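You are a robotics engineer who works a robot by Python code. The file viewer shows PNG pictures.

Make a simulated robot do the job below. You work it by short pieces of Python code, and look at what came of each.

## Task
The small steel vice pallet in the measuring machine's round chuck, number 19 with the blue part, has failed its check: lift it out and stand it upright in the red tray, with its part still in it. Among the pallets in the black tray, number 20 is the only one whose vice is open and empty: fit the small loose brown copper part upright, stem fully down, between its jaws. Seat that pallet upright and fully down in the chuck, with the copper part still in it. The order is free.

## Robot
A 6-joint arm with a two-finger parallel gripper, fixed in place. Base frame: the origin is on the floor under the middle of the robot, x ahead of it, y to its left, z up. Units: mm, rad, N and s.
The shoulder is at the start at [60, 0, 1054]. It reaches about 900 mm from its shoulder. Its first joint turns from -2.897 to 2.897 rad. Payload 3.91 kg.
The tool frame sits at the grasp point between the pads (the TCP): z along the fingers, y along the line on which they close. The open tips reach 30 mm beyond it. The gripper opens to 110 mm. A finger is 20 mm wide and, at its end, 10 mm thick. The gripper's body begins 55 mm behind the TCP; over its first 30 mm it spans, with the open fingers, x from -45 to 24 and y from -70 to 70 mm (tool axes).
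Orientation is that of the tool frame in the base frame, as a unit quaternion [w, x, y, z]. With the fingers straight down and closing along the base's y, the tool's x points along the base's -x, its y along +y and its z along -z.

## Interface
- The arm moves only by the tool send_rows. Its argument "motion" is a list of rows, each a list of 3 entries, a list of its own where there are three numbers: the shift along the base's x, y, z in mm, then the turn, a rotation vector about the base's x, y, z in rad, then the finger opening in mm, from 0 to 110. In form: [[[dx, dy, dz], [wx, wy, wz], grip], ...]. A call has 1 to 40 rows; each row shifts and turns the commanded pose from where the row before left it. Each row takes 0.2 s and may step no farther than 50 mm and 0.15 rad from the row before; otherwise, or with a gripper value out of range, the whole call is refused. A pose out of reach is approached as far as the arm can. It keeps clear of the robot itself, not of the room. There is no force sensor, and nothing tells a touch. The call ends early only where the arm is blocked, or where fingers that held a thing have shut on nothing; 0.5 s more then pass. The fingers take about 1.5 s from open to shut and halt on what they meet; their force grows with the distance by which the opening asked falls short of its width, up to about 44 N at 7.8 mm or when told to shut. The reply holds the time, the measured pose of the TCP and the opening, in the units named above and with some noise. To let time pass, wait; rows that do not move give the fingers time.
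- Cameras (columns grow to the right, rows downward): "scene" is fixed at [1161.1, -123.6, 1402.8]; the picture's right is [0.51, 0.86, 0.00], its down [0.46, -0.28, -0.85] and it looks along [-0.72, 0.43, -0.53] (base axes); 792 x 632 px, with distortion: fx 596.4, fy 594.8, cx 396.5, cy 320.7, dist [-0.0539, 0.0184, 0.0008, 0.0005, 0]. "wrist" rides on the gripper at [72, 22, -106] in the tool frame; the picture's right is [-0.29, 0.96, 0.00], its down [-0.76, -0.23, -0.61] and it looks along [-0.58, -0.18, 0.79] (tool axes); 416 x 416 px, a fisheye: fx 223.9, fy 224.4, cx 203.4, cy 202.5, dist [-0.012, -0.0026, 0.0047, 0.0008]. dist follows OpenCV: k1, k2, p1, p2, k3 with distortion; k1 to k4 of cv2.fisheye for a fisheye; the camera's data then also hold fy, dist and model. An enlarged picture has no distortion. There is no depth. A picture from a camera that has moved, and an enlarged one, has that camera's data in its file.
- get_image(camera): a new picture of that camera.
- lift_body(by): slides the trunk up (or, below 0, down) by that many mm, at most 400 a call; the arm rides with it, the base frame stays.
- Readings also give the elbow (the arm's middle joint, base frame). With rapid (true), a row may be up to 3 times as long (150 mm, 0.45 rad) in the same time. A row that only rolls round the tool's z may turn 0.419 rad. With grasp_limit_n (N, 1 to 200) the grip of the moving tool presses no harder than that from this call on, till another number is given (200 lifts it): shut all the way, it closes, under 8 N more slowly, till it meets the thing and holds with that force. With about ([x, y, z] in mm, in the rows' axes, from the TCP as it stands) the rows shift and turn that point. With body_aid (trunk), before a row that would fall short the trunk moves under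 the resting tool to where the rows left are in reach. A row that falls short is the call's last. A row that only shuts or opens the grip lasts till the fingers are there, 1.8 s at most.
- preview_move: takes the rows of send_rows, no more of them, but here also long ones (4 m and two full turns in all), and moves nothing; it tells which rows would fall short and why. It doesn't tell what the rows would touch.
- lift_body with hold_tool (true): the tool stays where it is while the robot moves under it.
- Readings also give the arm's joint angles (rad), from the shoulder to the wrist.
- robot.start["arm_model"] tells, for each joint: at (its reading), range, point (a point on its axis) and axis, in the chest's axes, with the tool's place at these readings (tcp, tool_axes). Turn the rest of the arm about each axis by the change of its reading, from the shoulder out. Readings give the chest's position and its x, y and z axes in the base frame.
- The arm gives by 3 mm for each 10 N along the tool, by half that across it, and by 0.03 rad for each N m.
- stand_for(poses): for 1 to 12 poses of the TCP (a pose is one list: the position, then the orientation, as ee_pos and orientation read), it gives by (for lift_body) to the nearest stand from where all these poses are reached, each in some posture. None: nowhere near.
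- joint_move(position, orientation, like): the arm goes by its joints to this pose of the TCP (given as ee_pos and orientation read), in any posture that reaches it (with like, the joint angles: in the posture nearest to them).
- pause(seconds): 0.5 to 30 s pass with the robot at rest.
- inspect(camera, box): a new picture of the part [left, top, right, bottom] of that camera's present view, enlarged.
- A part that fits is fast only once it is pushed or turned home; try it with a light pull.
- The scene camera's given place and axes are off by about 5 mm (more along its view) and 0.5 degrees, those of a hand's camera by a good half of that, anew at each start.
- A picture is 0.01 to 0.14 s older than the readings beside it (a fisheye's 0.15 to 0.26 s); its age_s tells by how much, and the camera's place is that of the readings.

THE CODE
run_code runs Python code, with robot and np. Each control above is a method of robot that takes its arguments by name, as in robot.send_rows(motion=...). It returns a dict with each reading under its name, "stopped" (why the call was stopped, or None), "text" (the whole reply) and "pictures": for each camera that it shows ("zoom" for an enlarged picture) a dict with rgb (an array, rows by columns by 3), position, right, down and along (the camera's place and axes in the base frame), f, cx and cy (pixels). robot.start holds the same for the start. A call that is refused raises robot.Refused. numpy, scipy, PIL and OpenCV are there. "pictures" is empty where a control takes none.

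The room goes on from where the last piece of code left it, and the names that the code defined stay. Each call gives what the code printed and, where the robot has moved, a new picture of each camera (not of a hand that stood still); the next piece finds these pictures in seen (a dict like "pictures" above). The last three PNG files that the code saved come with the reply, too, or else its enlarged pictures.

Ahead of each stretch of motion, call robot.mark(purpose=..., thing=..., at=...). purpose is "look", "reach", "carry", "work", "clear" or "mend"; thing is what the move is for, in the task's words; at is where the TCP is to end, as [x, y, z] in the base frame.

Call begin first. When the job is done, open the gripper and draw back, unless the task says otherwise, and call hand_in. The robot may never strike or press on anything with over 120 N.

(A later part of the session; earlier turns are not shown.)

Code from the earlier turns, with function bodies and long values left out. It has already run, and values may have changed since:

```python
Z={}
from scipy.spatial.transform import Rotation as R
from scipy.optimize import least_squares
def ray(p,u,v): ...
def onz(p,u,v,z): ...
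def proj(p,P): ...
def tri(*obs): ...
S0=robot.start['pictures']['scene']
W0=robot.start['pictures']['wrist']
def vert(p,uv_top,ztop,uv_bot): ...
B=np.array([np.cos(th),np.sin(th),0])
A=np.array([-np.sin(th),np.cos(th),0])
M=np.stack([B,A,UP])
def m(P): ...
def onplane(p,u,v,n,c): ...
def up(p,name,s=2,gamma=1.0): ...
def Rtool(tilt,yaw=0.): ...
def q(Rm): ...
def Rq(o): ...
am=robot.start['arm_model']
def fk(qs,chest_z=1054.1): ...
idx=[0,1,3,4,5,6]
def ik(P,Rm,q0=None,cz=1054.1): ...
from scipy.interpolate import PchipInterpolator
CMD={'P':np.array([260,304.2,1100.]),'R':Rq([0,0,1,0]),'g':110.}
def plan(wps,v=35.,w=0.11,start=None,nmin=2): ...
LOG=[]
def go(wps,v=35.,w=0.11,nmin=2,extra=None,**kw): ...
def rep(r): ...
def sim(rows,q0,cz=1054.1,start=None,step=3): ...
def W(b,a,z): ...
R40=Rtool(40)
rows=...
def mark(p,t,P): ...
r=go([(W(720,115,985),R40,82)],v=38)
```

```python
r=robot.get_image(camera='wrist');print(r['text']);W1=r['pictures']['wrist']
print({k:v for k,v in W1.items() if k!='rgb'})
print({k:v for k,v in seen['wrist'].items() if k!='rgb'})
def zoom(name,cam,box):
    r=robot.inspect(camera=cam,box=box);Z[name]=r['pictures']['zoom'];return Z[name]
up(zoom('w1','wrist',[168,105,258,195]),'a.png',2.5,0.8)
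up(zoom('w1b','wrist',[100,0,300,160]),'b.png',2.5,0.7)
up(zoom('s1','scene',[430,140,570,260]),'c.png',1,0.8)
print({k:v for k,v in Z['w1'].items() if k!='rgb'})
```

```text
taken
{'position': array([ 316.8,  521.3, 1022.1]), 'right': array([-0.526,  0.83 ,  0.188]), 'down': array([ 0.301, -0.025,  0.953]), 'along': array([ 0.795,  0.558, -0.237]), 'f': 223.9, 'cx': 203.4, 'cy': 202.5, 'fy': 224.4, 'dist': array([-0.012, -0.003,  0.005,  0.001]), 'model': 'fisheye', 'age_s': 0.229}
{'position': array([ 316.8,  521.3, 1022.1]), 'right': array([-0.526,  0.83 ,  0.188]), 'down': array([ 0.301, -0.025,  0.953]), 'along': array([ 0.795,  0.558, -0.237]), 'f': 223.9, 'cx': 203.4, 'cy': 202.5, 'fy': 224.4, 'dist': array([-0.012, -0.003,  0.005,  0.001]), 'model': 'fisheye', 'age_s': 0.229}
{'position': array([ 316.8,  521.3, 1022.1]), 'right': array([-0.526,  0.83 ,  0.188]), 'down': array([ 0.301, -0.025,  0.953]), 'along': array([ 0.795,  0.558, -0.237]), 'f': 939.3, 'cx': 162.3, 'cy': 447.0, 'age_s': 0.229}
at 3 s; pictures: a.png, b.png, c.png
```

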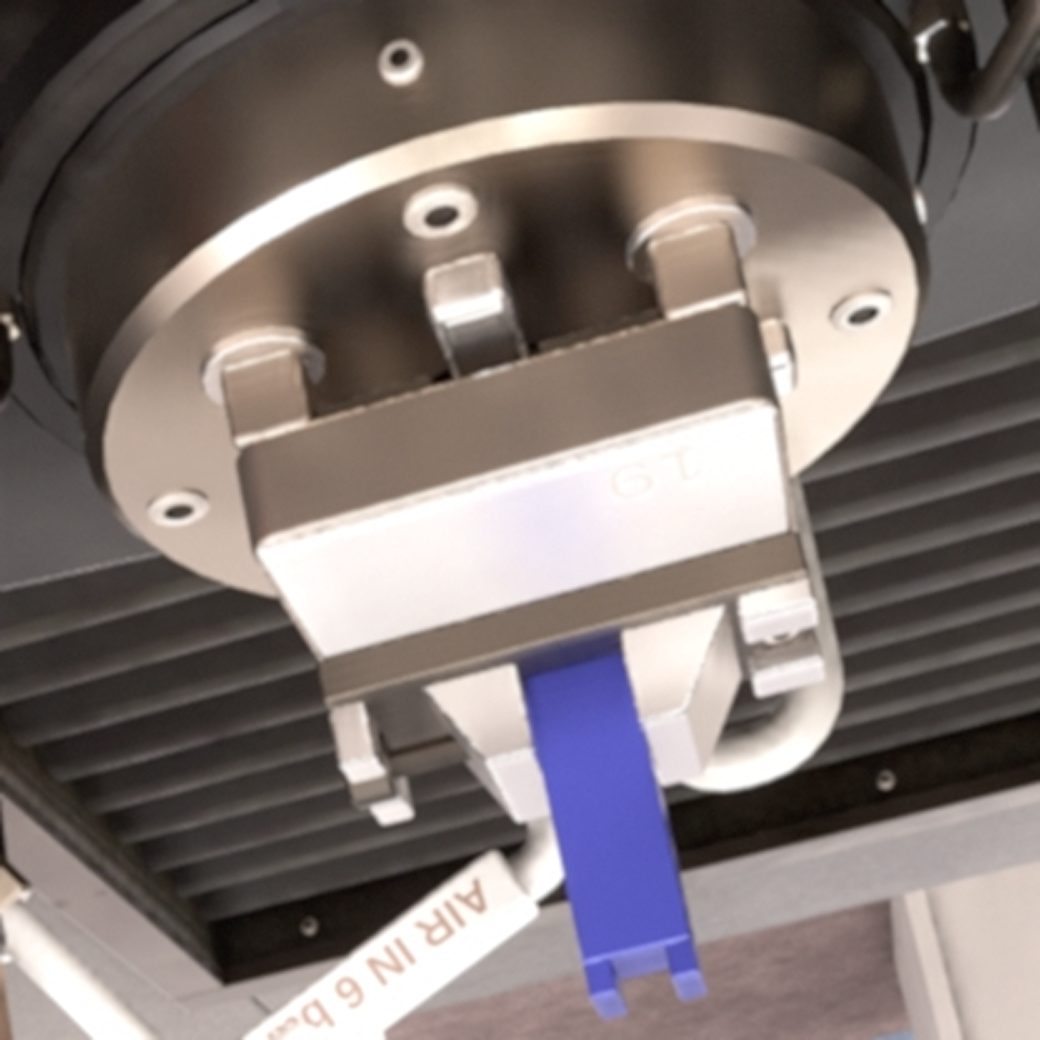

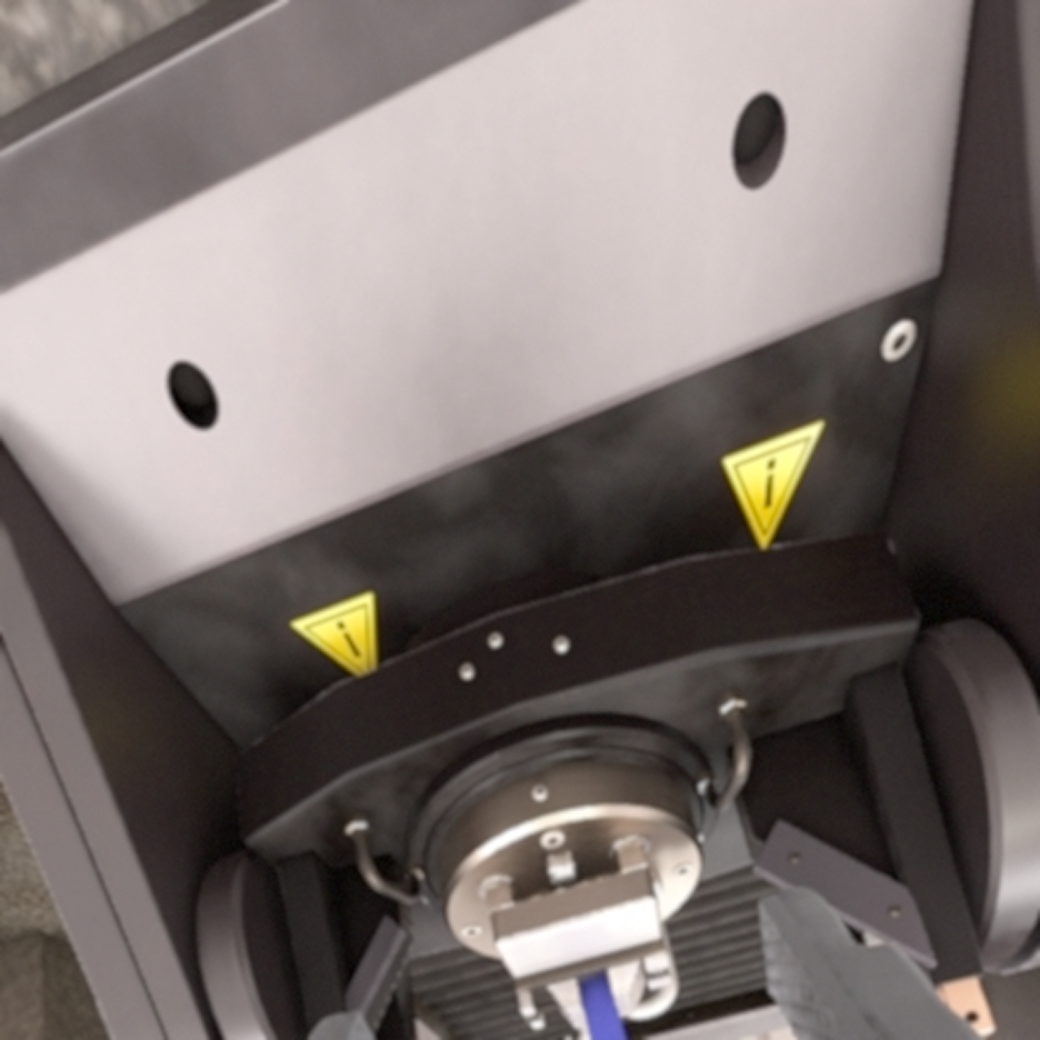

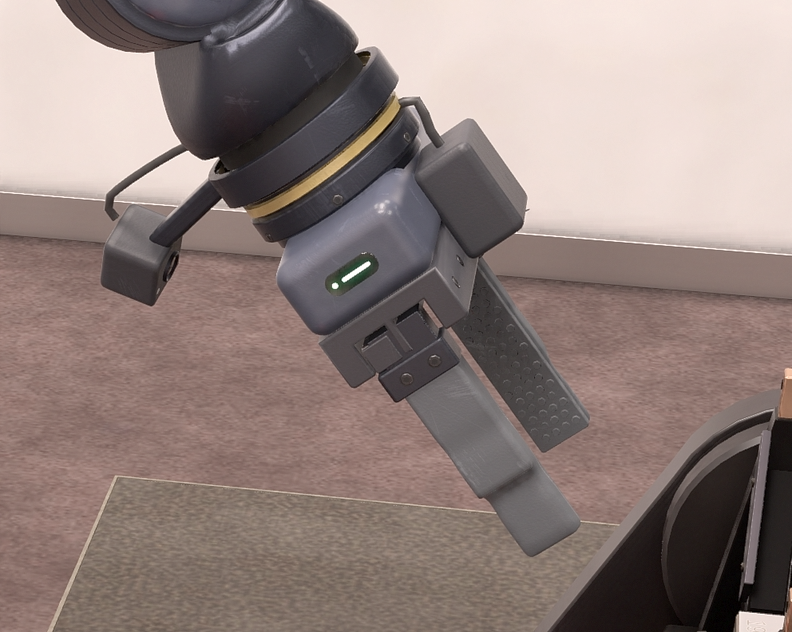

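```python
print(r.keys())
def camT(p,P,Rm):
    return Rm.T@(p['position']-np.array(P)),Rm.T@np.stack([p['right'],p['down'],p['along']],1)
np.set_printoptions(precision=4,suppress=True)
print(camT(W0,robot.start['ee_pos'],Rq(robot.start['orientation'])))
print(camT(W1,LOG[-1]['ee_pos'],Rq(LOG[-1]['orientation'])))
print(camT(W1,CMD['P'],CMD['R']))
print(fk(LOG[-1]['joint angles'])[0],LOG[-1]['ee_pos'],LOG[-1]['text'])
up(zoom('f1r','wrist',[250,105,320,175]),'a.png',2.5,0.55)
up(zoom('f1l','wrist',[115,140,185,210]),'b.png',2.5,0.55)
up(zoom('s1f','scene',[495,195,555,255]),'c.png',1,0.8)
```

```text
dict_keys(['stopped', 'text', 'taken', 'pictures'])
(array([  73.9557,   22.1315, -108.2443]), array([[-0.2921, -0.7589, -0.582 ],
       [ 0.9564, -0.2333, -0.1757],
       [-0.0025, -0.6079,  0.794 ]]))
(array([  70.9405,   22.1564, -107.0889]), array([[-0.2902, -0.7597, -0.582 ],
       [ 0.9569, -0.231 , -0.1758],
       [-0.0009, -0.6079,  0.794 ]]))
(array([  72.4071,   22.3524, -109.1874]), array([[-0.2939, -0.7605, -0.5791],
       [ 0.9558, -0.2327, -0.1796],
       [ 0.0018, -0.6063,  0.7953]]))
[418.7793 591.4129 987.9396] [418.9, 593.5, 985.3] clock: 3.5
ee_pos: [418.9, 593.5, 985.3]
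orientation: [0.314, -0.363, 0.867, 0.132]
opening: 82.2
joint angles: [-1.079, 0.902, 0.0, 1.07, -0.365, 0.522, 0.543]
elbow: [186.2, 235.1, 1301.5]
joints allow a turn about the tool's z of: [2.443, -3.491]
trunk travel left (down, up): [-494.0, 96.0]
chest position: [0.0, 2.0, 1054.4]
chest axes: [[1.0, 0.0, -0.0004], [0.0, 1.0, -0.0017], [0.0004, 0.0017, 1.0]]
at 3 s; pictures: a.png, b.png, c.png
```

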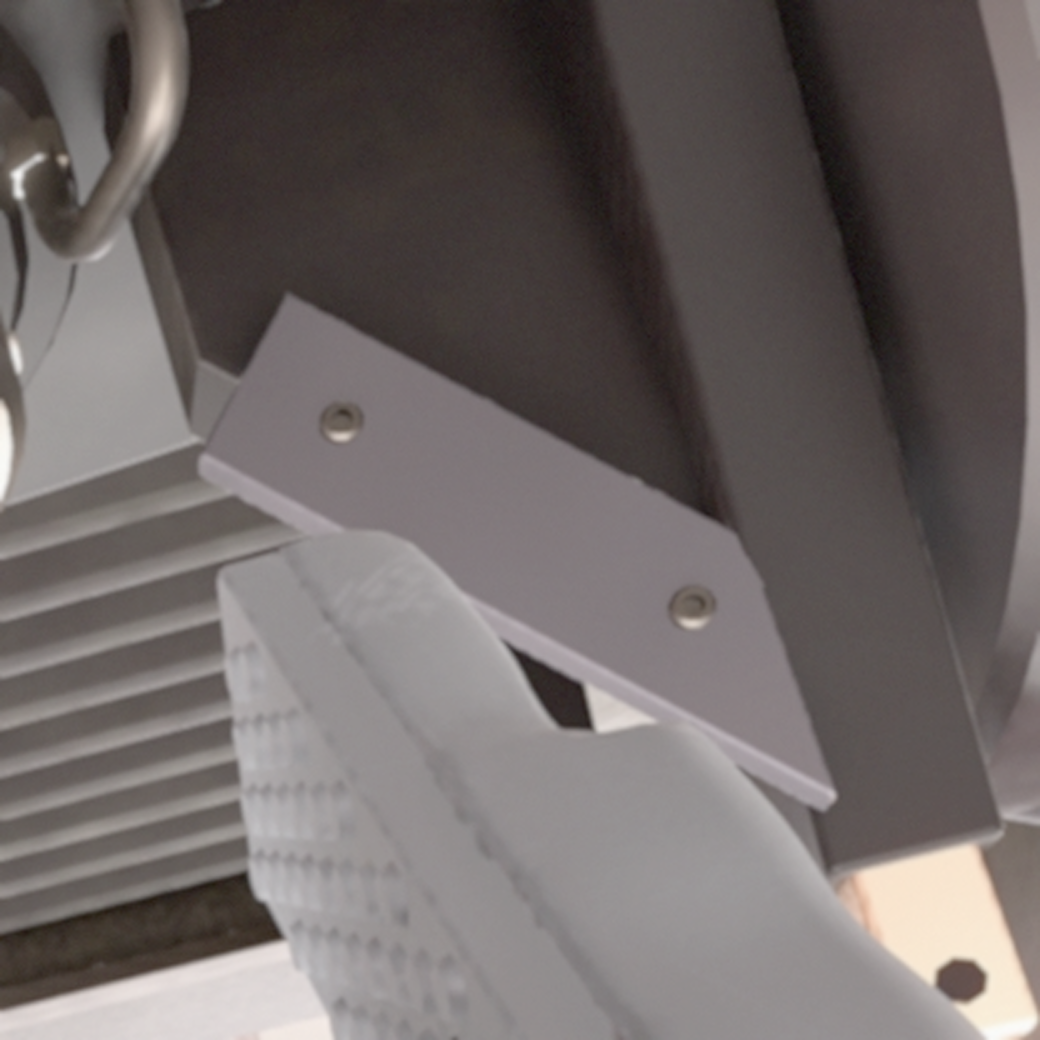

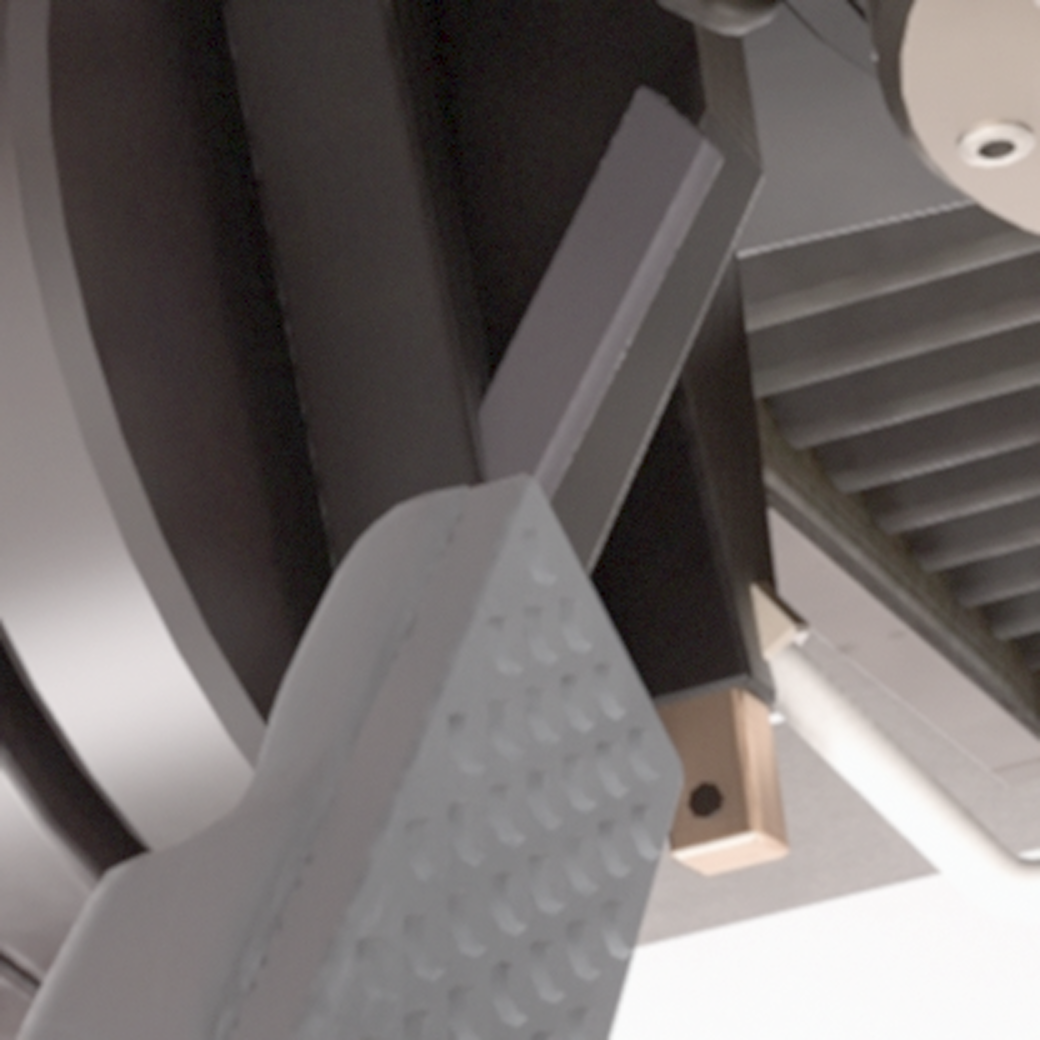

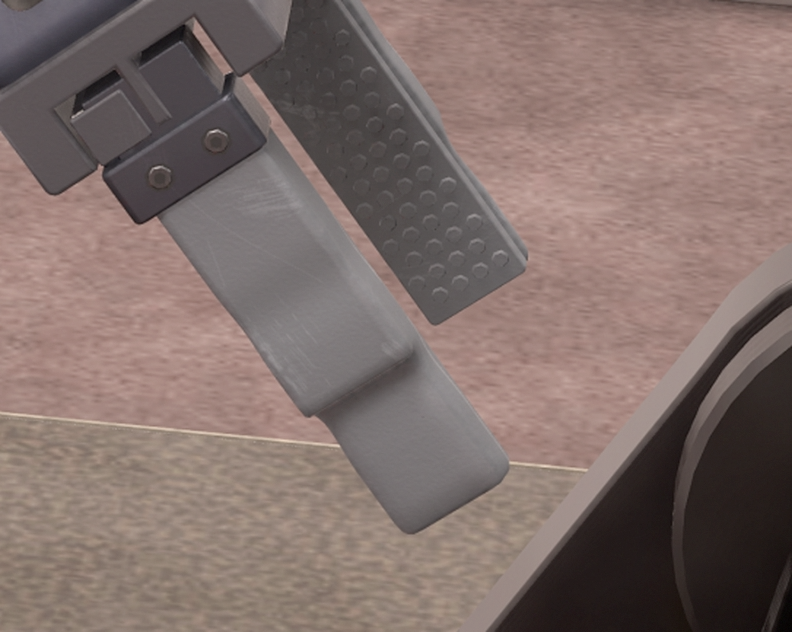

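```python
r=robot.pause(seconds=0.5);rep(r);LOG.append(r)
for i in range(2):
    p=robot.get_image(camera='wrist')['pictures']['wrist']
    print(p['position'],p['right'],p['along'],camT(p,r['ee_pos'],Rq(r['orientation'])))
```

```text
stopped None t 4.0 m [717.26   114.7774 985.    ] cmd [720. 115. 985.] rot err(deg,m) [ 0.0533  0.1601 -0.2441] open 82.2 q [-1.079, 0.904, 0.0, 1.07, -0.365, 0.522, 0.543] chest [0.0, 2.0, 1054.4]
[ 316.8  521.4 1021.9] [-0.5258  0.8297  0.1873] [ 0.7953  0.5577 -0.2377] (array([  70.7678,   22.1554, -107.0751]), array([[-0.2903, -0.7602, -0.5814],
       [ 0.9569, -0.2309, -0.1758],
       [-0.0006, -0.6074,  0.7944]]))
[ 316.8  521.4 1021.9] [-0.5258  0.8297  0.1873] [ 0.7953  0.5577 -0.2377] (array([  70.7678,   22.1554, -107.0751]), array([[-0.2903, -0.7602, -0.5814],
       [ 0.9569, -0.2309, -0.1758],
       [-0.0006, -0.6074,  0.7944]]))
at 4 s; pictures: scene, wrist
```

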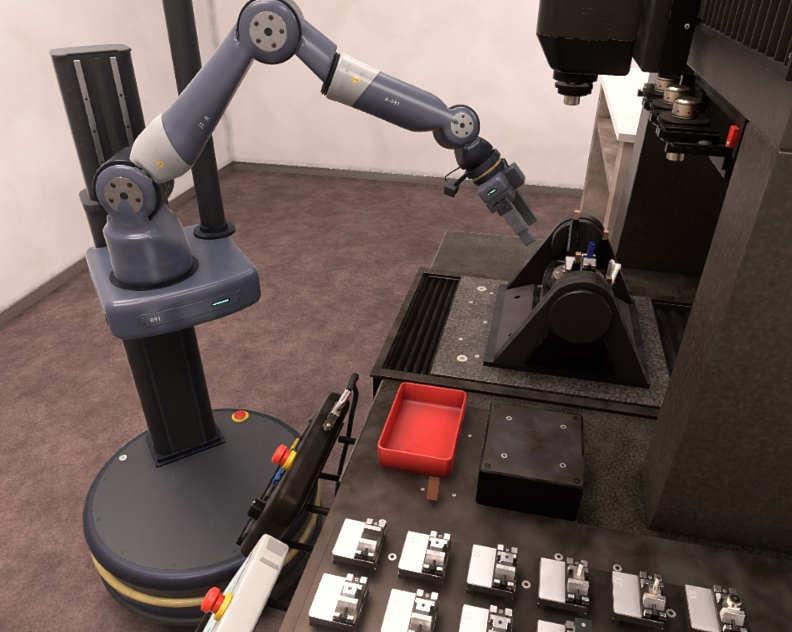

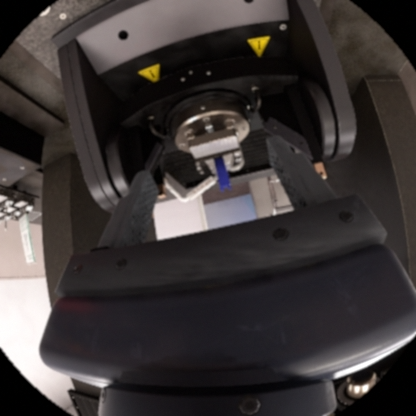

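```python
def Cm(p): 
    U,_,Vt=np.linalg.svd(np.stack([p['right'],p['down'],p['along']],1));return U@Vt
def cray(p,u,v,s=1):
    u=(u+.5)/s-.5;v=(v+.5)/s-.5
    pp=dict(p);pp.update(right=[1,0,0],down=[0,1,0],along=[0,0,1]);return ray(pp,u,v)[1]
C0=np.array([72,22,-106.5]);U_,_,V_=np.linalg.svd(np.array([[-0.2908,-0.7596,-0.5818],[0.9568,-0.2317,-0.1758],[-0.001,-0.6077,0.7941]]));RC0=U_@V_
ST={0:(np.array(robot.start['ee_pos']),Rq(robot.start['orientation'])),1:(np.array(LOG[0]['ee_pos']),Rq(LOG[0]['orientation']))}
OBS=[]  # (station or 'S', name, dir, sigma_rad)
def ob(st,p,s,d,px=1.0):
    p=Z[p] if isinstance(p,str) else p
    for k,(u,v) in d.items():
        c=cray(p,u,v,s)
        OBS.append((st,k,c,np.hypot(px/p['f']*c[2],0.0002 if st=='S' else 0.0005)))
TF={}  # tool-fixed points: name -> (station, xyz)
ob(1,'w1',2.5,dict(cf=(440,212),cr=(862,311),cl=(178,509),cs=(400,60),bp=(690,986),bm=(607,1003)),0.7)
ob(0,'w_tn',2,dict(cf=(360,450),cr=(470,425),cl=(331,521),cs=(336,436),hp=(287,206),wa=(410,186),s1=(305,378),s2=(266,396),s3=(259,414),t1=(392,227),t2=(340,273),t3=(396,280),ps1=(556,376),ps2=(676,357),w2=(275,19)),0.7)
ob(0,'w_ch',1,dict(bp=(366,255),bm=(347,266),cf=(201,163),cr=(304,140),cl=(172,231),cs=(178,150)),1.2)
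ob(1,'w1b',2.5,dict(hp=(759,140),wa=(898,340),s1=(561,644),s2=(495,639),s3=(467,671),t1=(824,421),t2=(723,461),t3=(765,549)),0.7)
ob(1,'f1r',2.5,dict(ps1=(342,421),ps2=(692,606)),1)
ob('S','tn',1,dict(hp=(65,466),wa=(170,413),cf=(257,346)),1.2)
ob('S','ch',1,dict(cf=(122,424),cs=(74,464),bp=(436,160),bm=(436,179),ps1=(208,208),ps2=(226,60)),2)
ob('S','mach',1,dict(w2=(178,555)),1);ob('S',S0,1,dict(w1=(462,358)),.6);ob(0,'w_tr',1,dict(w1=(364,96),fc=(132,93)),1.2);ob('S','tray',1,dict(fc=(145,58)),2)
TF.update(fR1=(1,[10,41.1,30]),fR2=(1,[-10,41.1,30]),fL1=(1,[10,-41.1,30]),fL2=(1,[-10,-41.1,30]))
ob(1,'f1r',2.5,dict(fR1=(216,568),fR2=(253,895)),4);ob(1,'f1l',2.5,dict(fL1=(533,470),fL2=(686,772)),4)
ob('S','s1f',1,dict(fR1=(434,326),fR2=(525,268)),3)
SOL={}
def rv(x): return R.from_rotvec(x).as_matrix()
def unpack(x,sts):
    o={'S':(S0['position']+x[0:3],rv(x[3:6]/1000)@Cm(S0))};c=C0+x[6:9];rc=rv(x[9:12]/1000)@RC0;T={}
    for i,s in enumerate(sts):
        y=x[12+6*i:18+6*i];P=ST[s][0]+y[:3];Rm=rv(y[3:]/1000)@ST[s][1];T[s]=(P,Rm);o[s]=(P+Rm@c,Rm@rc)
    return o,T,c,rc
EXTRA=[]
def bundle(verbose=True):
    sts=list(ST);n0=12+6*len(sts)
    cams,_,_,_=unpack(np.zeros(n0),sts)
    names=[k for k in dict.fromkeys(o[1] for o in OBS) if k not in TF and len({o[0] for o in OBS if o[1]==k})>1]
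    X=[]
    for k in names:
        A_=np.zeros((3,3));b_=np.zeros(3)
        for s,kk,c,sg in OBS:
            if kk==k: d=cams[s][1]@c;M_=np.eye(3)-np.outer(d,d);A_+=M_;b_+=M_@cams[s][0]
        X+=list(np.linalg.solve(A_,b_))
    use=[o for o in OBS if o[1] in names or o[1] in TF]
    E=[]
    for o in use:
        e1=np.cross([0,1,0],o[2]);e1/=np.linalg.norm(e1);E.append(np.stack([e1,np.cross(o[2],e1)])/o[3])
    def f(x):
        cams,T,_,_=unpack(x,sts);pts=dict(zip(names,x[n0:].reshape(-1,3)))
        for k,(s,v) in TF.items(): pts[k]=T[s][0]+T[s][1]@v
        res=[]
        for (s,k,c,sg),e in zip(use,E):
            d=cams[s][1].T@(pts[k]-cams[s][0]);res.append(e@d/np.linalg.norm(d))
        pri=np.r_[x[0:3]/5,x[3:6]/7,x[6:9]/2.5,x[9:12]/4,(x[12:n0].reshape(-1,6)/[1,1,1,2.5,2.5,2.5]).ravel()]
        return np.r_[np.concatenate(res),pri,[g(pts) for g in EXTRA]]
    s=least_squares(f,np.r_[np.zeros(n0),X],loss='soft_l1',f_scale=2)
    cams,T,c,rc=unpack(s.x,sts);SOL.update(cams=cams,T=T,c=c,rc=rc,pts=dict(zip(names,s.x[n0:].reshape(-1,3))))
    if verbose:
        sd=np.sqrt(np.diag(np.linalg.inv(s.jac.T@s.jac)))
        print('scene',s.x[:6].round(1),sd[:6].round(1),'mount',s.x[6:12].round(1),sd[6:12].round(1))
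        for i,k in enumerate(sts): print('st',k,m(s.x[12+6*i:15+6*i]).round(2),m(s.x[15+6*i:18+6*i]).round(1))
        rr=s.fun[:2*len(use)].reshape(-1,2);print('rms',np.sqrt((rr**2).mean()),[(o[0],o[1],r_.round(1)) for o,r_ in zip(use,rr) if np.abs(r_).max()>2.5])
def fix(p,st):
    p=dict(Z[p] if isinstance(p,str) else p);c,Rm=SOL['cams'][st];p.update(position=c,right=Rm[:,0],down=Rm[:,1],along=Rm[:,2]);return p
bundle()
for k,v in SOL['pts'].items(): print(k,m(v).round(1))
```

```text
scene [ 3.4 -0.8  2.2  3.5 -3.3 -0.7] [4.3 3.7 3.6 3.9 4.1 3.6] mount [-2.2 -5.2  2.2  1.6  1.1 -2.4] [0.6 0.6 0.7 3.  3.1 2.6]
st 0 [0.41 0.32 0.05] [ 0.4 -0.7  0.6]
st 1 [-0.48 -0.2  -0.13] [ 0.1  0.8 -0.6]
rms 0.34496575834519655 []
cf [792.4 114.7 886.6]
cr [823.9 152.5 891.2]
cl [825.   76.6 890. ]
cs [783.9 114.8 875.9]
bp [844.9 118.7 951.6]
bm [844.5 109.5 951.4]
hp [724.5 202.2 773. ]
wa [768.  239.3 786. ]
s1 [767.7 131.1 844.1]
s2 [764.9 113.3 837.5]
s3 [766.2 103.3 843.4]
t1 [781.4 221.3 786.3]
t2 [782.6 191.5 784.9]
t3 [804.  202.  798.8]
ps1 [807.3 183.5 906.9]
ps2 [807.2 205.3 932.1]
w2 [644.4 262.  750.7]
w1 [637.7 -14.  750.4]
fc [483.3 -94.6 745.8]
at 4 s; pictures: none, as the robot has not moved
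```

```python
np.set_printoptions(precision=2,suppress=True)
def us(uv,s): return ((uv[0]+.5)/s-.5,(uv[1]+.5)/s-.5)
ob(1,'w1',2.5,dict(pc=(778,402),vb=(330,703),vb0=(322,660)),1.5);ob('S','ch',1,dict(pc=(200,286),vb=(342,389),vb0=(341,408)),2.5)
bundle()
for k in ['cf','cr','cl','pc','vb','vb0','bp','bm']: print(k,m(SOL['pts'][k]))
ch=fix('ch','S');w1=fix('w1',1)
a0=m(SOL['pts']['vb'])[1]
print('vice base end',[m(onplane(ch,*uv,A,a0)) for uv in [(342,389),(470,402),(341,408),(469,421)]])
print('jaw top edge',[m(onplane(ch,*uv,A,a0+20)) for uv in [(358,298),(467,308)]])
zt=m(SOL['pts']['pc'])[2];b0=m(SOL['pts']['pc'])[0]
print('top',[m(onz(w1,*us(uv,2.5),zt)) for uv in [(255,548),(778,402),(322,660),(798,532)]])
print('front',[m(onplane(w1,*us(uv,2.5),B,b0)) for uv in [(238,450),(750,303),(222,372),(298,347),(650,240),(731,220)]])
zc=m(SOL['pts']['cf'])[2]
print('chuck',[m(onz(w1,*us(uv,2.5),zc)) for uv in [(440,212),(862,311),(178,509),(264,367),(691,243)]])
p=fix('p20','S')
for z in [760]:
    print([m(onz(p,*uv,z)) for uv in [(279,114),(166,408),(526,482),(620,178)]])
```

```text
scene [ 3.5 -0.7  2.3  3.4 -3.4 -0.6] [4.3 3.7 3.6 3.9 4.  3.6] mount [-2.2 -5.2  2.2  1.6  1.1 -2.3] [0.6 0.6 0.7 3.  3.1 2.6]
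st 0 [0.42 0.32 0.05] [ 0.4 -0.7  0.6]
st 1 [-0.49 -0.21 -0.14] [ 0.1  0.8 -0.6]
rms 0.35223554959869263 []
cf [792.39 114.74 886.59]
cr [823.91 152.53 891.11]
cl [825.03  76.59 889.97]
pc [805.36 141.14 908.22]
vb [832.11  87.78 913.72]
vb0 [832.38  87.93 908.77]
bp [844.9  118.68 951.57]
bm [844.54 109.51 951.35]
vice base end [array([831.96,  87.78, 913.34]), array([856.83,  87.78, 913.49]), array([832.47,  87.78, 909.1 ]), array([857.39,  87.78, 909.26])]
jaw top edge [array([833.8 , 107.78, 924.33]), array([855.15, 107.78, 924.61])]
top [array([804.62,  88.57, 908.22]), array([805.75, 141.23, 908.22]), array([833.22,  87.71, 908.22]), array([834.47, 141.2 , 908.22])]
front [array([805.36,  88.57, 896.84]), array([805.36, 140.94, 897.47]), array([805.36,  88.45, 887.85]), array([805.36,  96.64, 887.65]), array([805.36, 133.12, 887.73]), array([805.36, 141.12, 888.23])]
chuck [array([792.38, 114.71, 886.59]), array([831.88, 153.29, 886.59]), array([831.03,  75.16, 886.59]), array([808.69,  92.19, 886.59]), array([809.76, 136.99, 886.59])]
[array([ 540.77, -424.9 ,  760.  ]), array([ 540.51, -480.9 ,  760.  ]), array([ 596.77, -480.45,  760.  ]), array([ 597.08, -424.1 ,  760.  ])]
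at 4 s; pictures: none, as the robot has not moved
```

```python
def yawof(p,uv1,uv2,z,s=1):
    P1,P2=m(onz(p,*us(uv1,s),z)),m(onz(p,*us(uv2,s),z));d=P2-P1
    return round((np.degrees(np.arctan2(d[1],d[0]))+45)%90-45,2),P1,P2
p=fix('w1b',1)
print(yawof(p,(120,604),(941,273),785,2.5));print(yawof(p,(0,294),(585,0),762,2.5));print(yawof(p,(0,152),(285,0),762,2.5))
s=fix(S0,'S');print(yawof(s,(371,374),(418,267),746));print(yawof(s,(484,360),(648,383),762))
t=fix('tray','S');print(yawof(t,(398,55),(792,113),750),yawof(t,(180,64),(792,154),746))
print('lug',[m(onplane(w1,*us(uv,2.5),A,114.7)) for uv in [(462,260),(468,300),(490,365)]],[m(onplane(ch,*uv,A,111)) for uv in [(165,435),(166,412),(188,414)]])
print('lug side',[m(onplane(w1,*us(uv,2.5),B,828)) for uv in [(785,320),(793,358)]])
p=fix('f1r',1);print('plate',[m(onplane(p,*us(uv,2.5),B,807.5)) for uv in [(200,458),(835,797)]])
p=fix('f1l',1);print('plate',[m(onplane(p,*us(uv,2.5),B,807.5)) for uv in [(705,140),(535,475)]])
# finger profile
P1,R1=SOL['T'][1];p=fix('f1r',1)
print([R1.T@(onplane(p,*us(uv,2.5),R1[:,0],R1[:,0]@P1+10)-P1) for uv in [(216,568),(283,548),(400,537),(555,730),(680,722),(990,1040)]])
```

```text
(np.float64(-0.75), array([754.06,   0.08, 785.  ]), array([757.29, 247.81, 785.  ]))
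(np.float64(-0.74), array([696.27,  20.03, 762.  ]), array([698.19, 167.25, 762.  ]))
(np.float64(-0.95), array([679.  ,  39.78, 762.  ]), array([680.14, 108.13, 762.  ]))
(np.float64(0.3), array([484.82, -94.96, 746.  ]), array([482.58, 339.36, 746.  ]))
(np.float64(-0.16), array([680.05, -25.84, 762.  ]), array([967.47, -26.67, 762.  ]))
(np.float64(-0.06), array([590.09, -72.19, 750.  ]), array([757.72, -72.36, 750.  ])) (np.float64(0.24), array([498.93, -95.54, 746.  ]), array([759.34, -94.44, 746.  ]))
lug [array([805.22, 114.7 , 883.77]), array([801.96, 114.7 , 890.35]), array([811.07, 114.7 , 892.41])] [array([801.08, 111.  , 887.11]), array([800.48, 111.  , 892.44]), array([804.94, 111.  , 892.53])]
lug side [array([828.  , 145.02, 887.24]), array([828.  , 144.84, 891.81])]
plate [array([807.5 , 171.5 , 906.41]), array([807.5 , 210.89, 951.03])]
plate [array([807.5 ,  56.87, 892.08]), array([807.5 ,  38.14, 916.8 ])]
[array([10.  , 41.41, 30.06]), array([10.  , 45.03, 30.22]), array([10.  , 50.45, 27.56]), array([10.  , 50.29,  3.21]), array([10.  , 54.92,  1.05]), array([ 10.  ,  55.38, -26.5 ])]
at 4 s; pictures: none, as the robot has not moved
```

```python
RG=Rtool(40,-0.45)
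G19=W(816.4,114.7,924.5)
mark('reach','pallet 19 with the blue part',G19)
r=go([(G19+W(-14,0,18),RG,72)],v=25)
def station(r=None):
    r=r or LOG[-1];k=max(ST)+1;ST[k]=(np.array(r['ee_pos']),Rq(r['orientation']));print('station',k);return k
station()
up(zoom('w2','wrist',[150,95,280,225]),'a.png',2.5,0.8)
up(zoom('w2b','wrist',[80,0,320,130]),'b.png',2.5,0.7)
up(zoom('s2','scene',[545,215,625,285]),'c.png',1,0.8)
print(camT(Z['w2'],*ST[2]))
```

```text
stopped None t 5.7 m [802.82 113.87 941.3 ] cmd [802.4 114.7 942.5] rot err(deg,m) [ 0.1  -0.1   0.11] open 71.4 q [-1.042, 1.201, 0.0, 0.621, -0.26, 0.651, 0.403] chest [0.2, 2.2, 1054.4]
station 2
(array([  71.18,   22.06, -106.94]), array([[-0.29, -0.76, -0.58],
       [ 0.96, -0.23, -0.17],
       [-0.  , -0.61,  0.8 ]]))
at 6 s; pictures: scene, wrist, a.png, b.png, c.png
```

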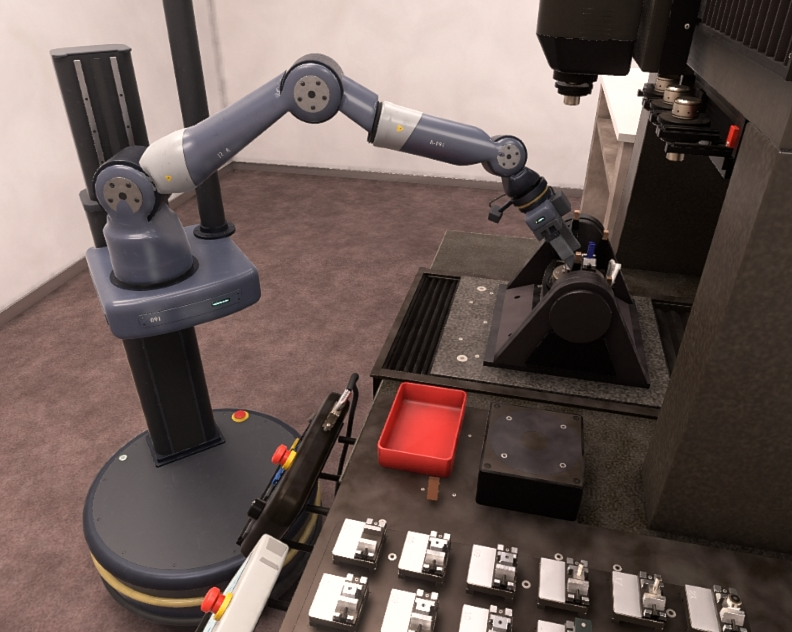

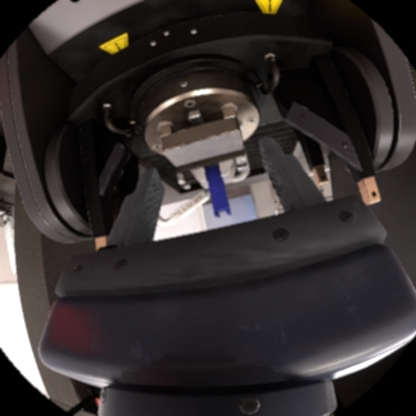

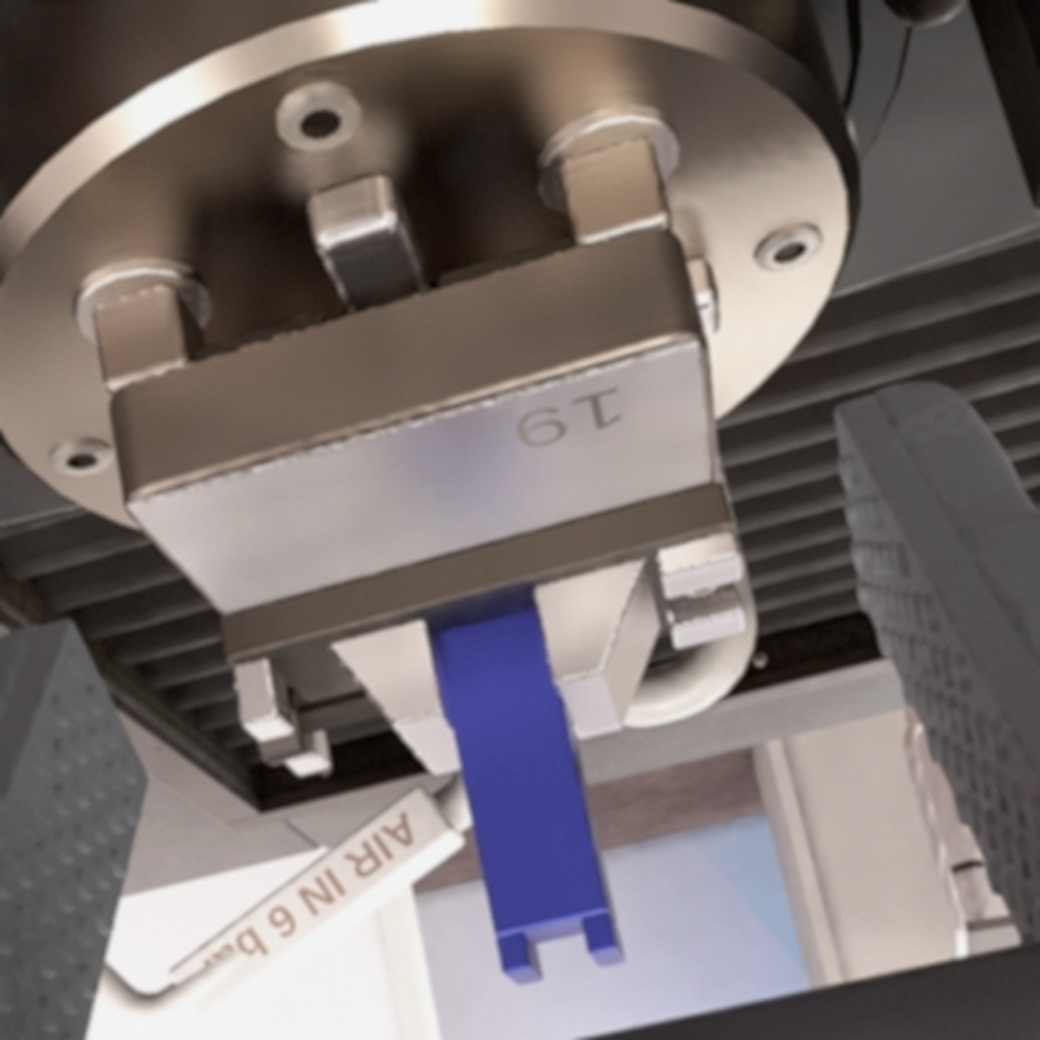

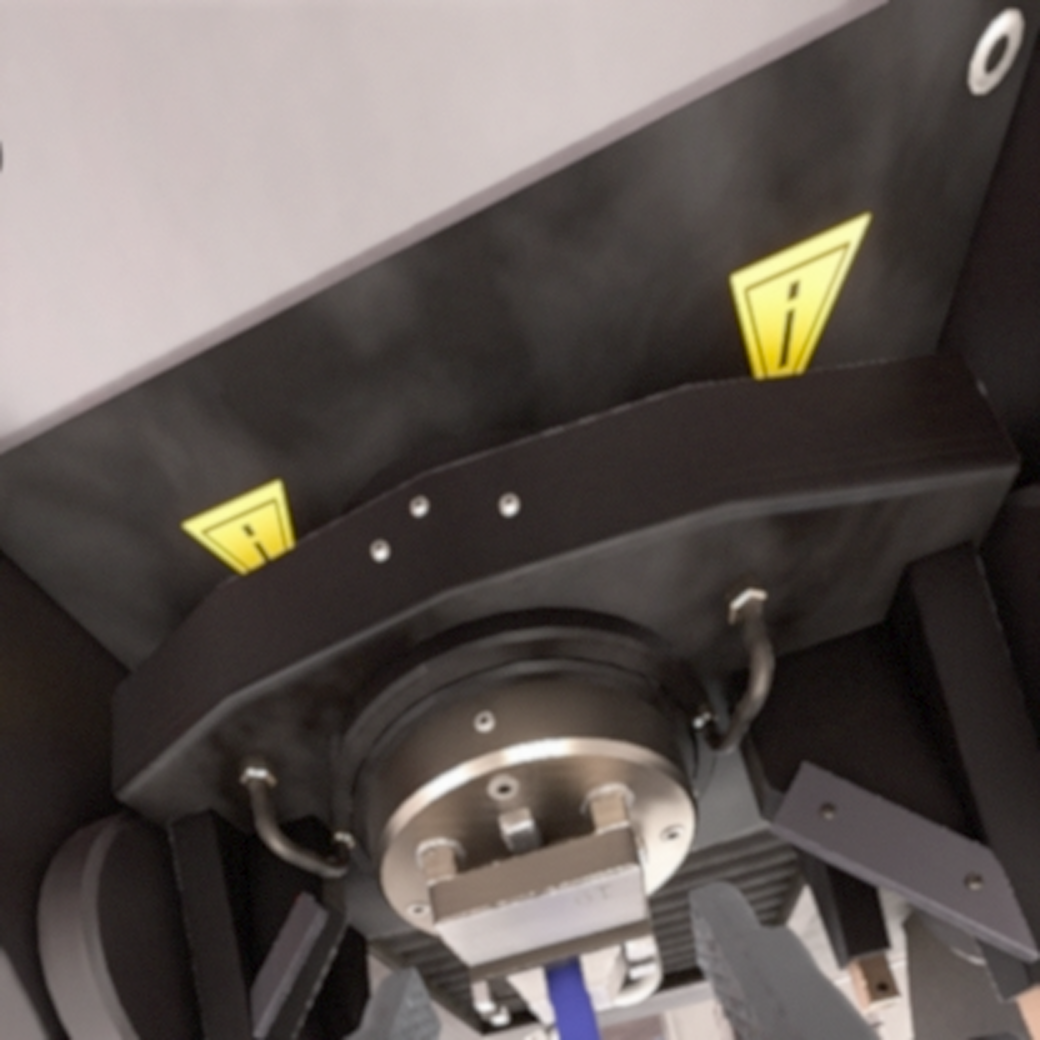

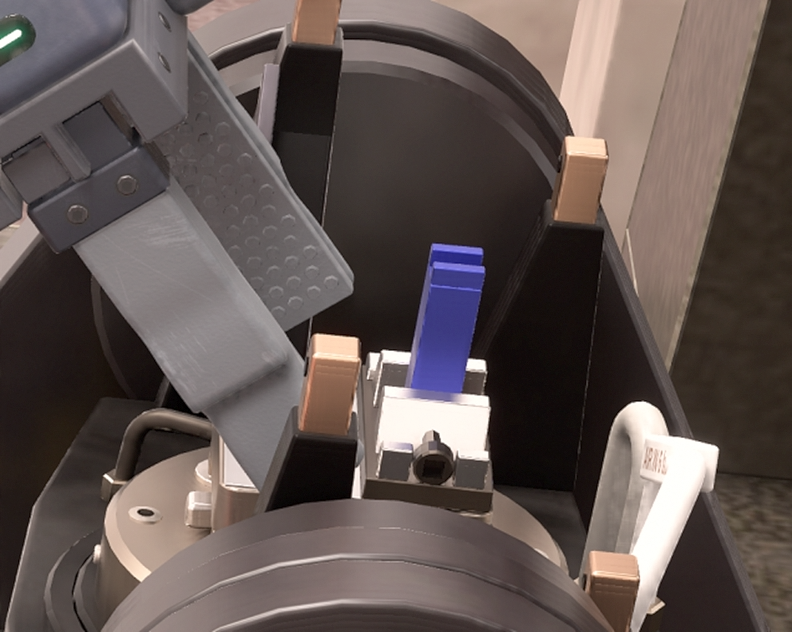

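```python
ob(2,'w2',2.5,dict(cf=(319,119),cr=(789,248),cl=(82,458),bp=(606,956),bm=(522,974),pc=(703,334),vb=(230,663),vb0=(222,615),fR1b=(833,405),fL1b=(73,618),fL2b=(148,777)),1)
ob(2,'w2b',2.5,dict(wa=(996,52),t1=(872,213),t2=(730,275),s1=(509,504),s2=(419,506),s3=(380,550),cs=(484,720),ps1=(828,810),ps2=(975,881),u1=(283,479),u2=(182,524)),0.7)
ob(1,'w1b',2.5,dict(u1=(374,592),u2=(290,624)),0.7)
ob('S','s2',1,dict(fR2b=(353,291)),3)
TF.update(fR1b=(2,[10,35.7,30]),fR2b=(2,[-10,35.7,30]),fL1b=(2,[10,-35.7,30]),fL2b=(2,[-10,-35.7,30]))
EXTRA+= [lambda p:(p['cf'][2]-p['cr'][2])/.2,lambda p:(p['cf'][2]-p['cl'][2])/.2]
bundle()
for k,v in SOL['pts'].items(): print(k,m(v).round(1),end='; ')
w2=fix('w2',2)
zt=m(SOL['pts']['pc'])[2];b0=m(SOL['pts']['pc'])[0]
print('\ntop',[m(onz(w2,*us(uv,2.5),zt)) for uv in [(124,501),(703,334),(222,615),(718,480)]])
print('front',[m(onplane(w2,*us(uv,2.5),B,b0)) for uv in [(108,394),(675,226),(94,302),(175,282),(562,160),(650,136)]])
print(yawof(fix('w2b',2),(0,455),(888,0),785,2.5),yawof(fix('w1b',1),(120,604),(941,273),785,2.5))
print(m(SOL['T'][2][0]),M@SOL['T'][2][1])
```

```text
scene [ 3.  -0.6  2.2  3.2 -4.1 -1.2] [4.  3.5 3.4 3.6 3.7 3.4] mount [-2.4 -5.3  2.5  1.5  1.  -3.8] [0.5 0.5 0.5 2.6 2.9 2.3]
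st 0 [ 0.54  0.04 -0.09] [-0.2 -1.1 -0.4]
st 1 [ 0.1  -0.48 -0.91] [ 0.7  1.3 -0.6]
st 2 [-0.75  0.6   0.91] [-0.2  0.5  0.3]
rms 0.47006474064623105 []
cf [793.  114.5 886.1]; cr [832.1 153.  886.1]; cl [831.4  75.2 886.1]; cs [784.5 114.5 875.3]; bp [845.5 118.5 950.7]; bm [845.1 109.4 950.6]; hp [725.2 201.7 772.4]; wa [768.7 239.  785.3]; s1 [769.  130.7 842.9]; s2 [768.5 112.6 834. ]; s3 [768.3 102.7 841.4]; t1 [782.3 221.  785.4]; t2 [781.1 190.3 786.5]; t3 [803.7 201.4 799.1]; ps1 [807.9 183.1 906.2]; ps2 [807.8 204.9 931.3]; w2 [645.  261.6 750. ]; w1 [638.2 -14.6 750.1]; fc [483.9 -95.2 745.6]; pc [805.9 140.8 907.5]; vb [832.7  87.6 913.3]; vb0 [832.8  87.6 908.1]; u1 [781.1  75.1 784.4]; u2 [780.6  44.2 784.5]; 
top [array([805.18,  88.49, 907.49]), array([805.79, 140.78, 907.49]), array([833.85,  87.26, 907.49]), array([834.49, 140.68, 907.49])]
front [array([805.87,  88.34, 896.26]), array([805.87, 140.79, 896.92]), array([805.87,  88.39, 886.62]), array([805.87,  96.39, 887.22]), array([805.87, 132.89, 887.4 ]), array([805.87, 140.66, 887.79])]
(np.float64(-0.56), array([755.34,  17.79, 785.  ]), array([757.28, 216.05, 785.  ])) (np.float64(-0.67), array([754.57,   0.15, 785.  ]), array([757.45, 247.03, 785.  ]))
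[802.06 114.48 942.21] [[-0.77  0.01  0.64]
 [ 0.01  1.   -0.  ]
 [-0.64  0.   -0.77]]
at 6 s; pictures: none, as the robot has not moved
```

```python
RG=Rtool(40,-0.65)
G19=CMD['P']+W(14.6,0,-18.2)
mark('reach','pallet 19 with the blue part',G19)
r=go([(G19,RG,72)],v=12,extra=[[[0,0,0],[0,0,0],0.]])
station()
up(zoom('w3','wrist',[135,95,280,240]),'a.png',2.5,0.8)
up(zoom('s3','scene',[545,215,625,285]),'c.png',1,0.8)
```

```text
stopped None t 7.8 m [815.48 114.36 926.6 ] cmd [817.  114.7 924.3] rot err(deg,m) [0.14 0.16 0.17] open 53.8 q [-1.04, 1.272, 0.0, 0.527, -0.258, 0.677, 0.401] chest [0.2, 2.2, 1054.4]
station 3
at 8 s; pictures: scene, wrist, a.png, c.png
```

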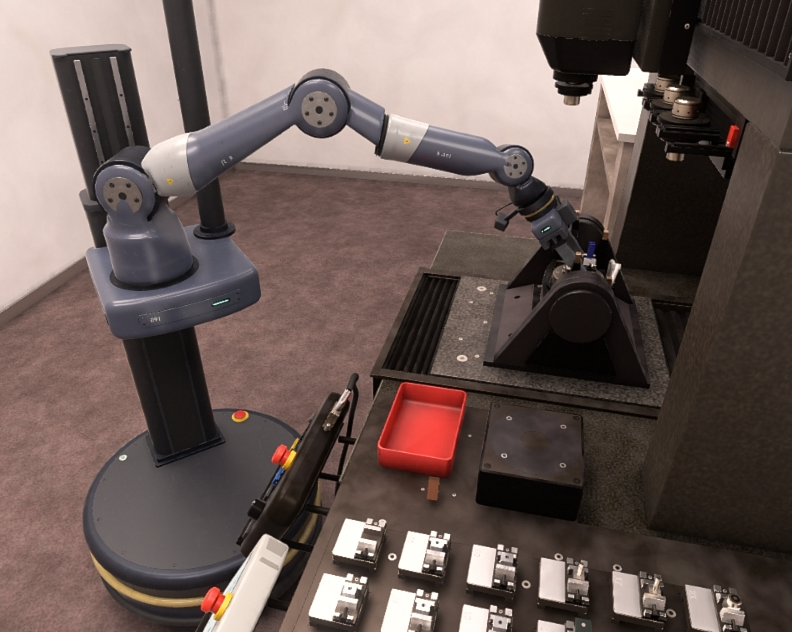

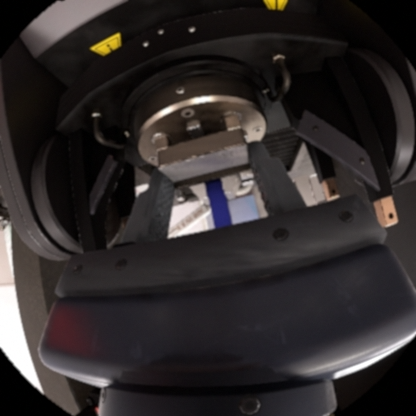

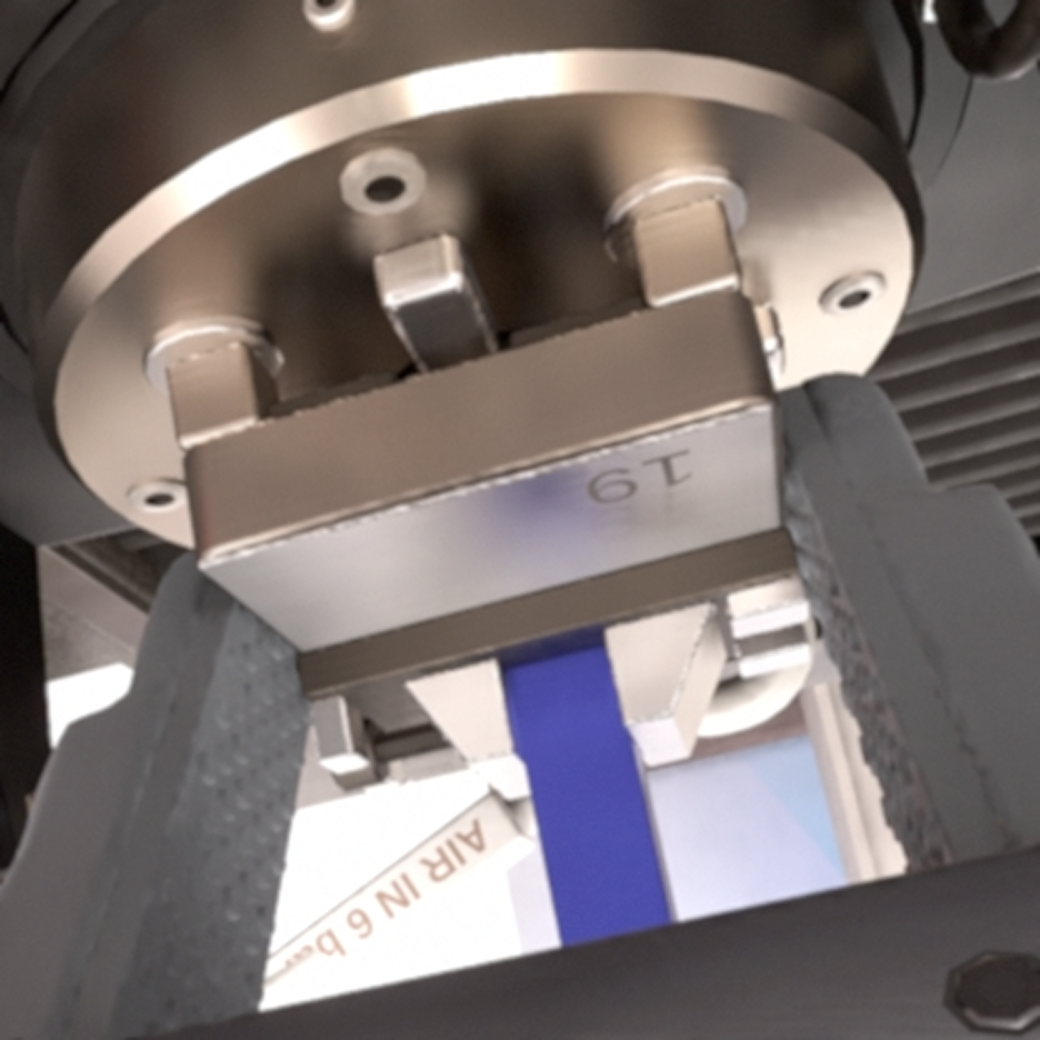

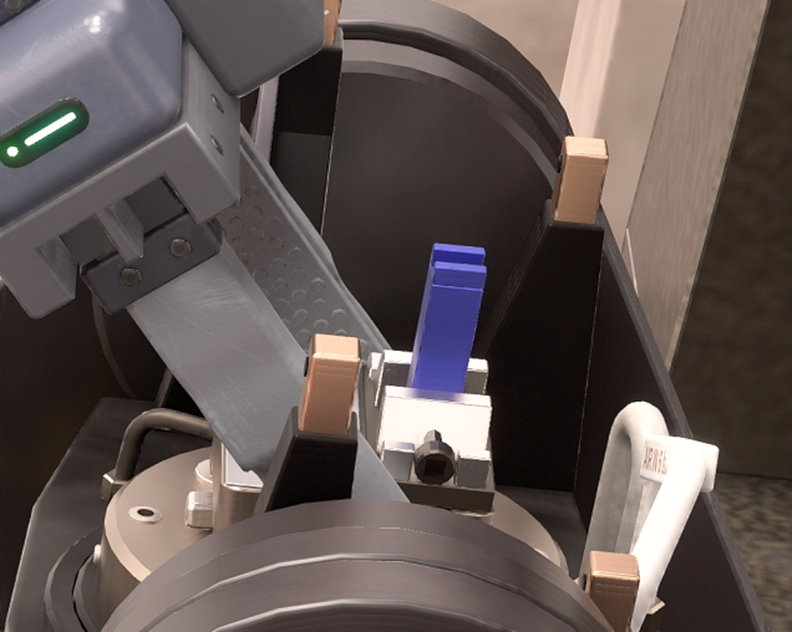

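```python
mark('carry','pallet 19 with the blue part',W(590,-222,780))
r=go([(G19+W(-0.5,0,10),RG,0),(G19+W(-1,0,24),RG,0),(W(790,114.7,990),RG,0)],v=14)
station()
up(zoom('w4','wrist',[135,95,280,240]),'a.png',2.5,0.8)
up(zoom('w4c','wrist',[135,20,255,140]),'b.png',2.5,0.8)
up(zoom('s4','scene',[520,185,640,290]),'c.png',1,0.8)
```

```text
stopped None t 9.9 m [788.46 113.55 989.9 ] cmd [790.  114.7 990. ] rot err(deg,m) [ 0.09  0.23 -0.01] open 53.8 q [-1.049, 1.1, 0.0, 0.674, -0.257, 0.709, 0.401] chest [0.4, 2.4, 1054.4]
station 4
at 10 s; pictures: scene, wrist, a.png, b.png, c.png
```

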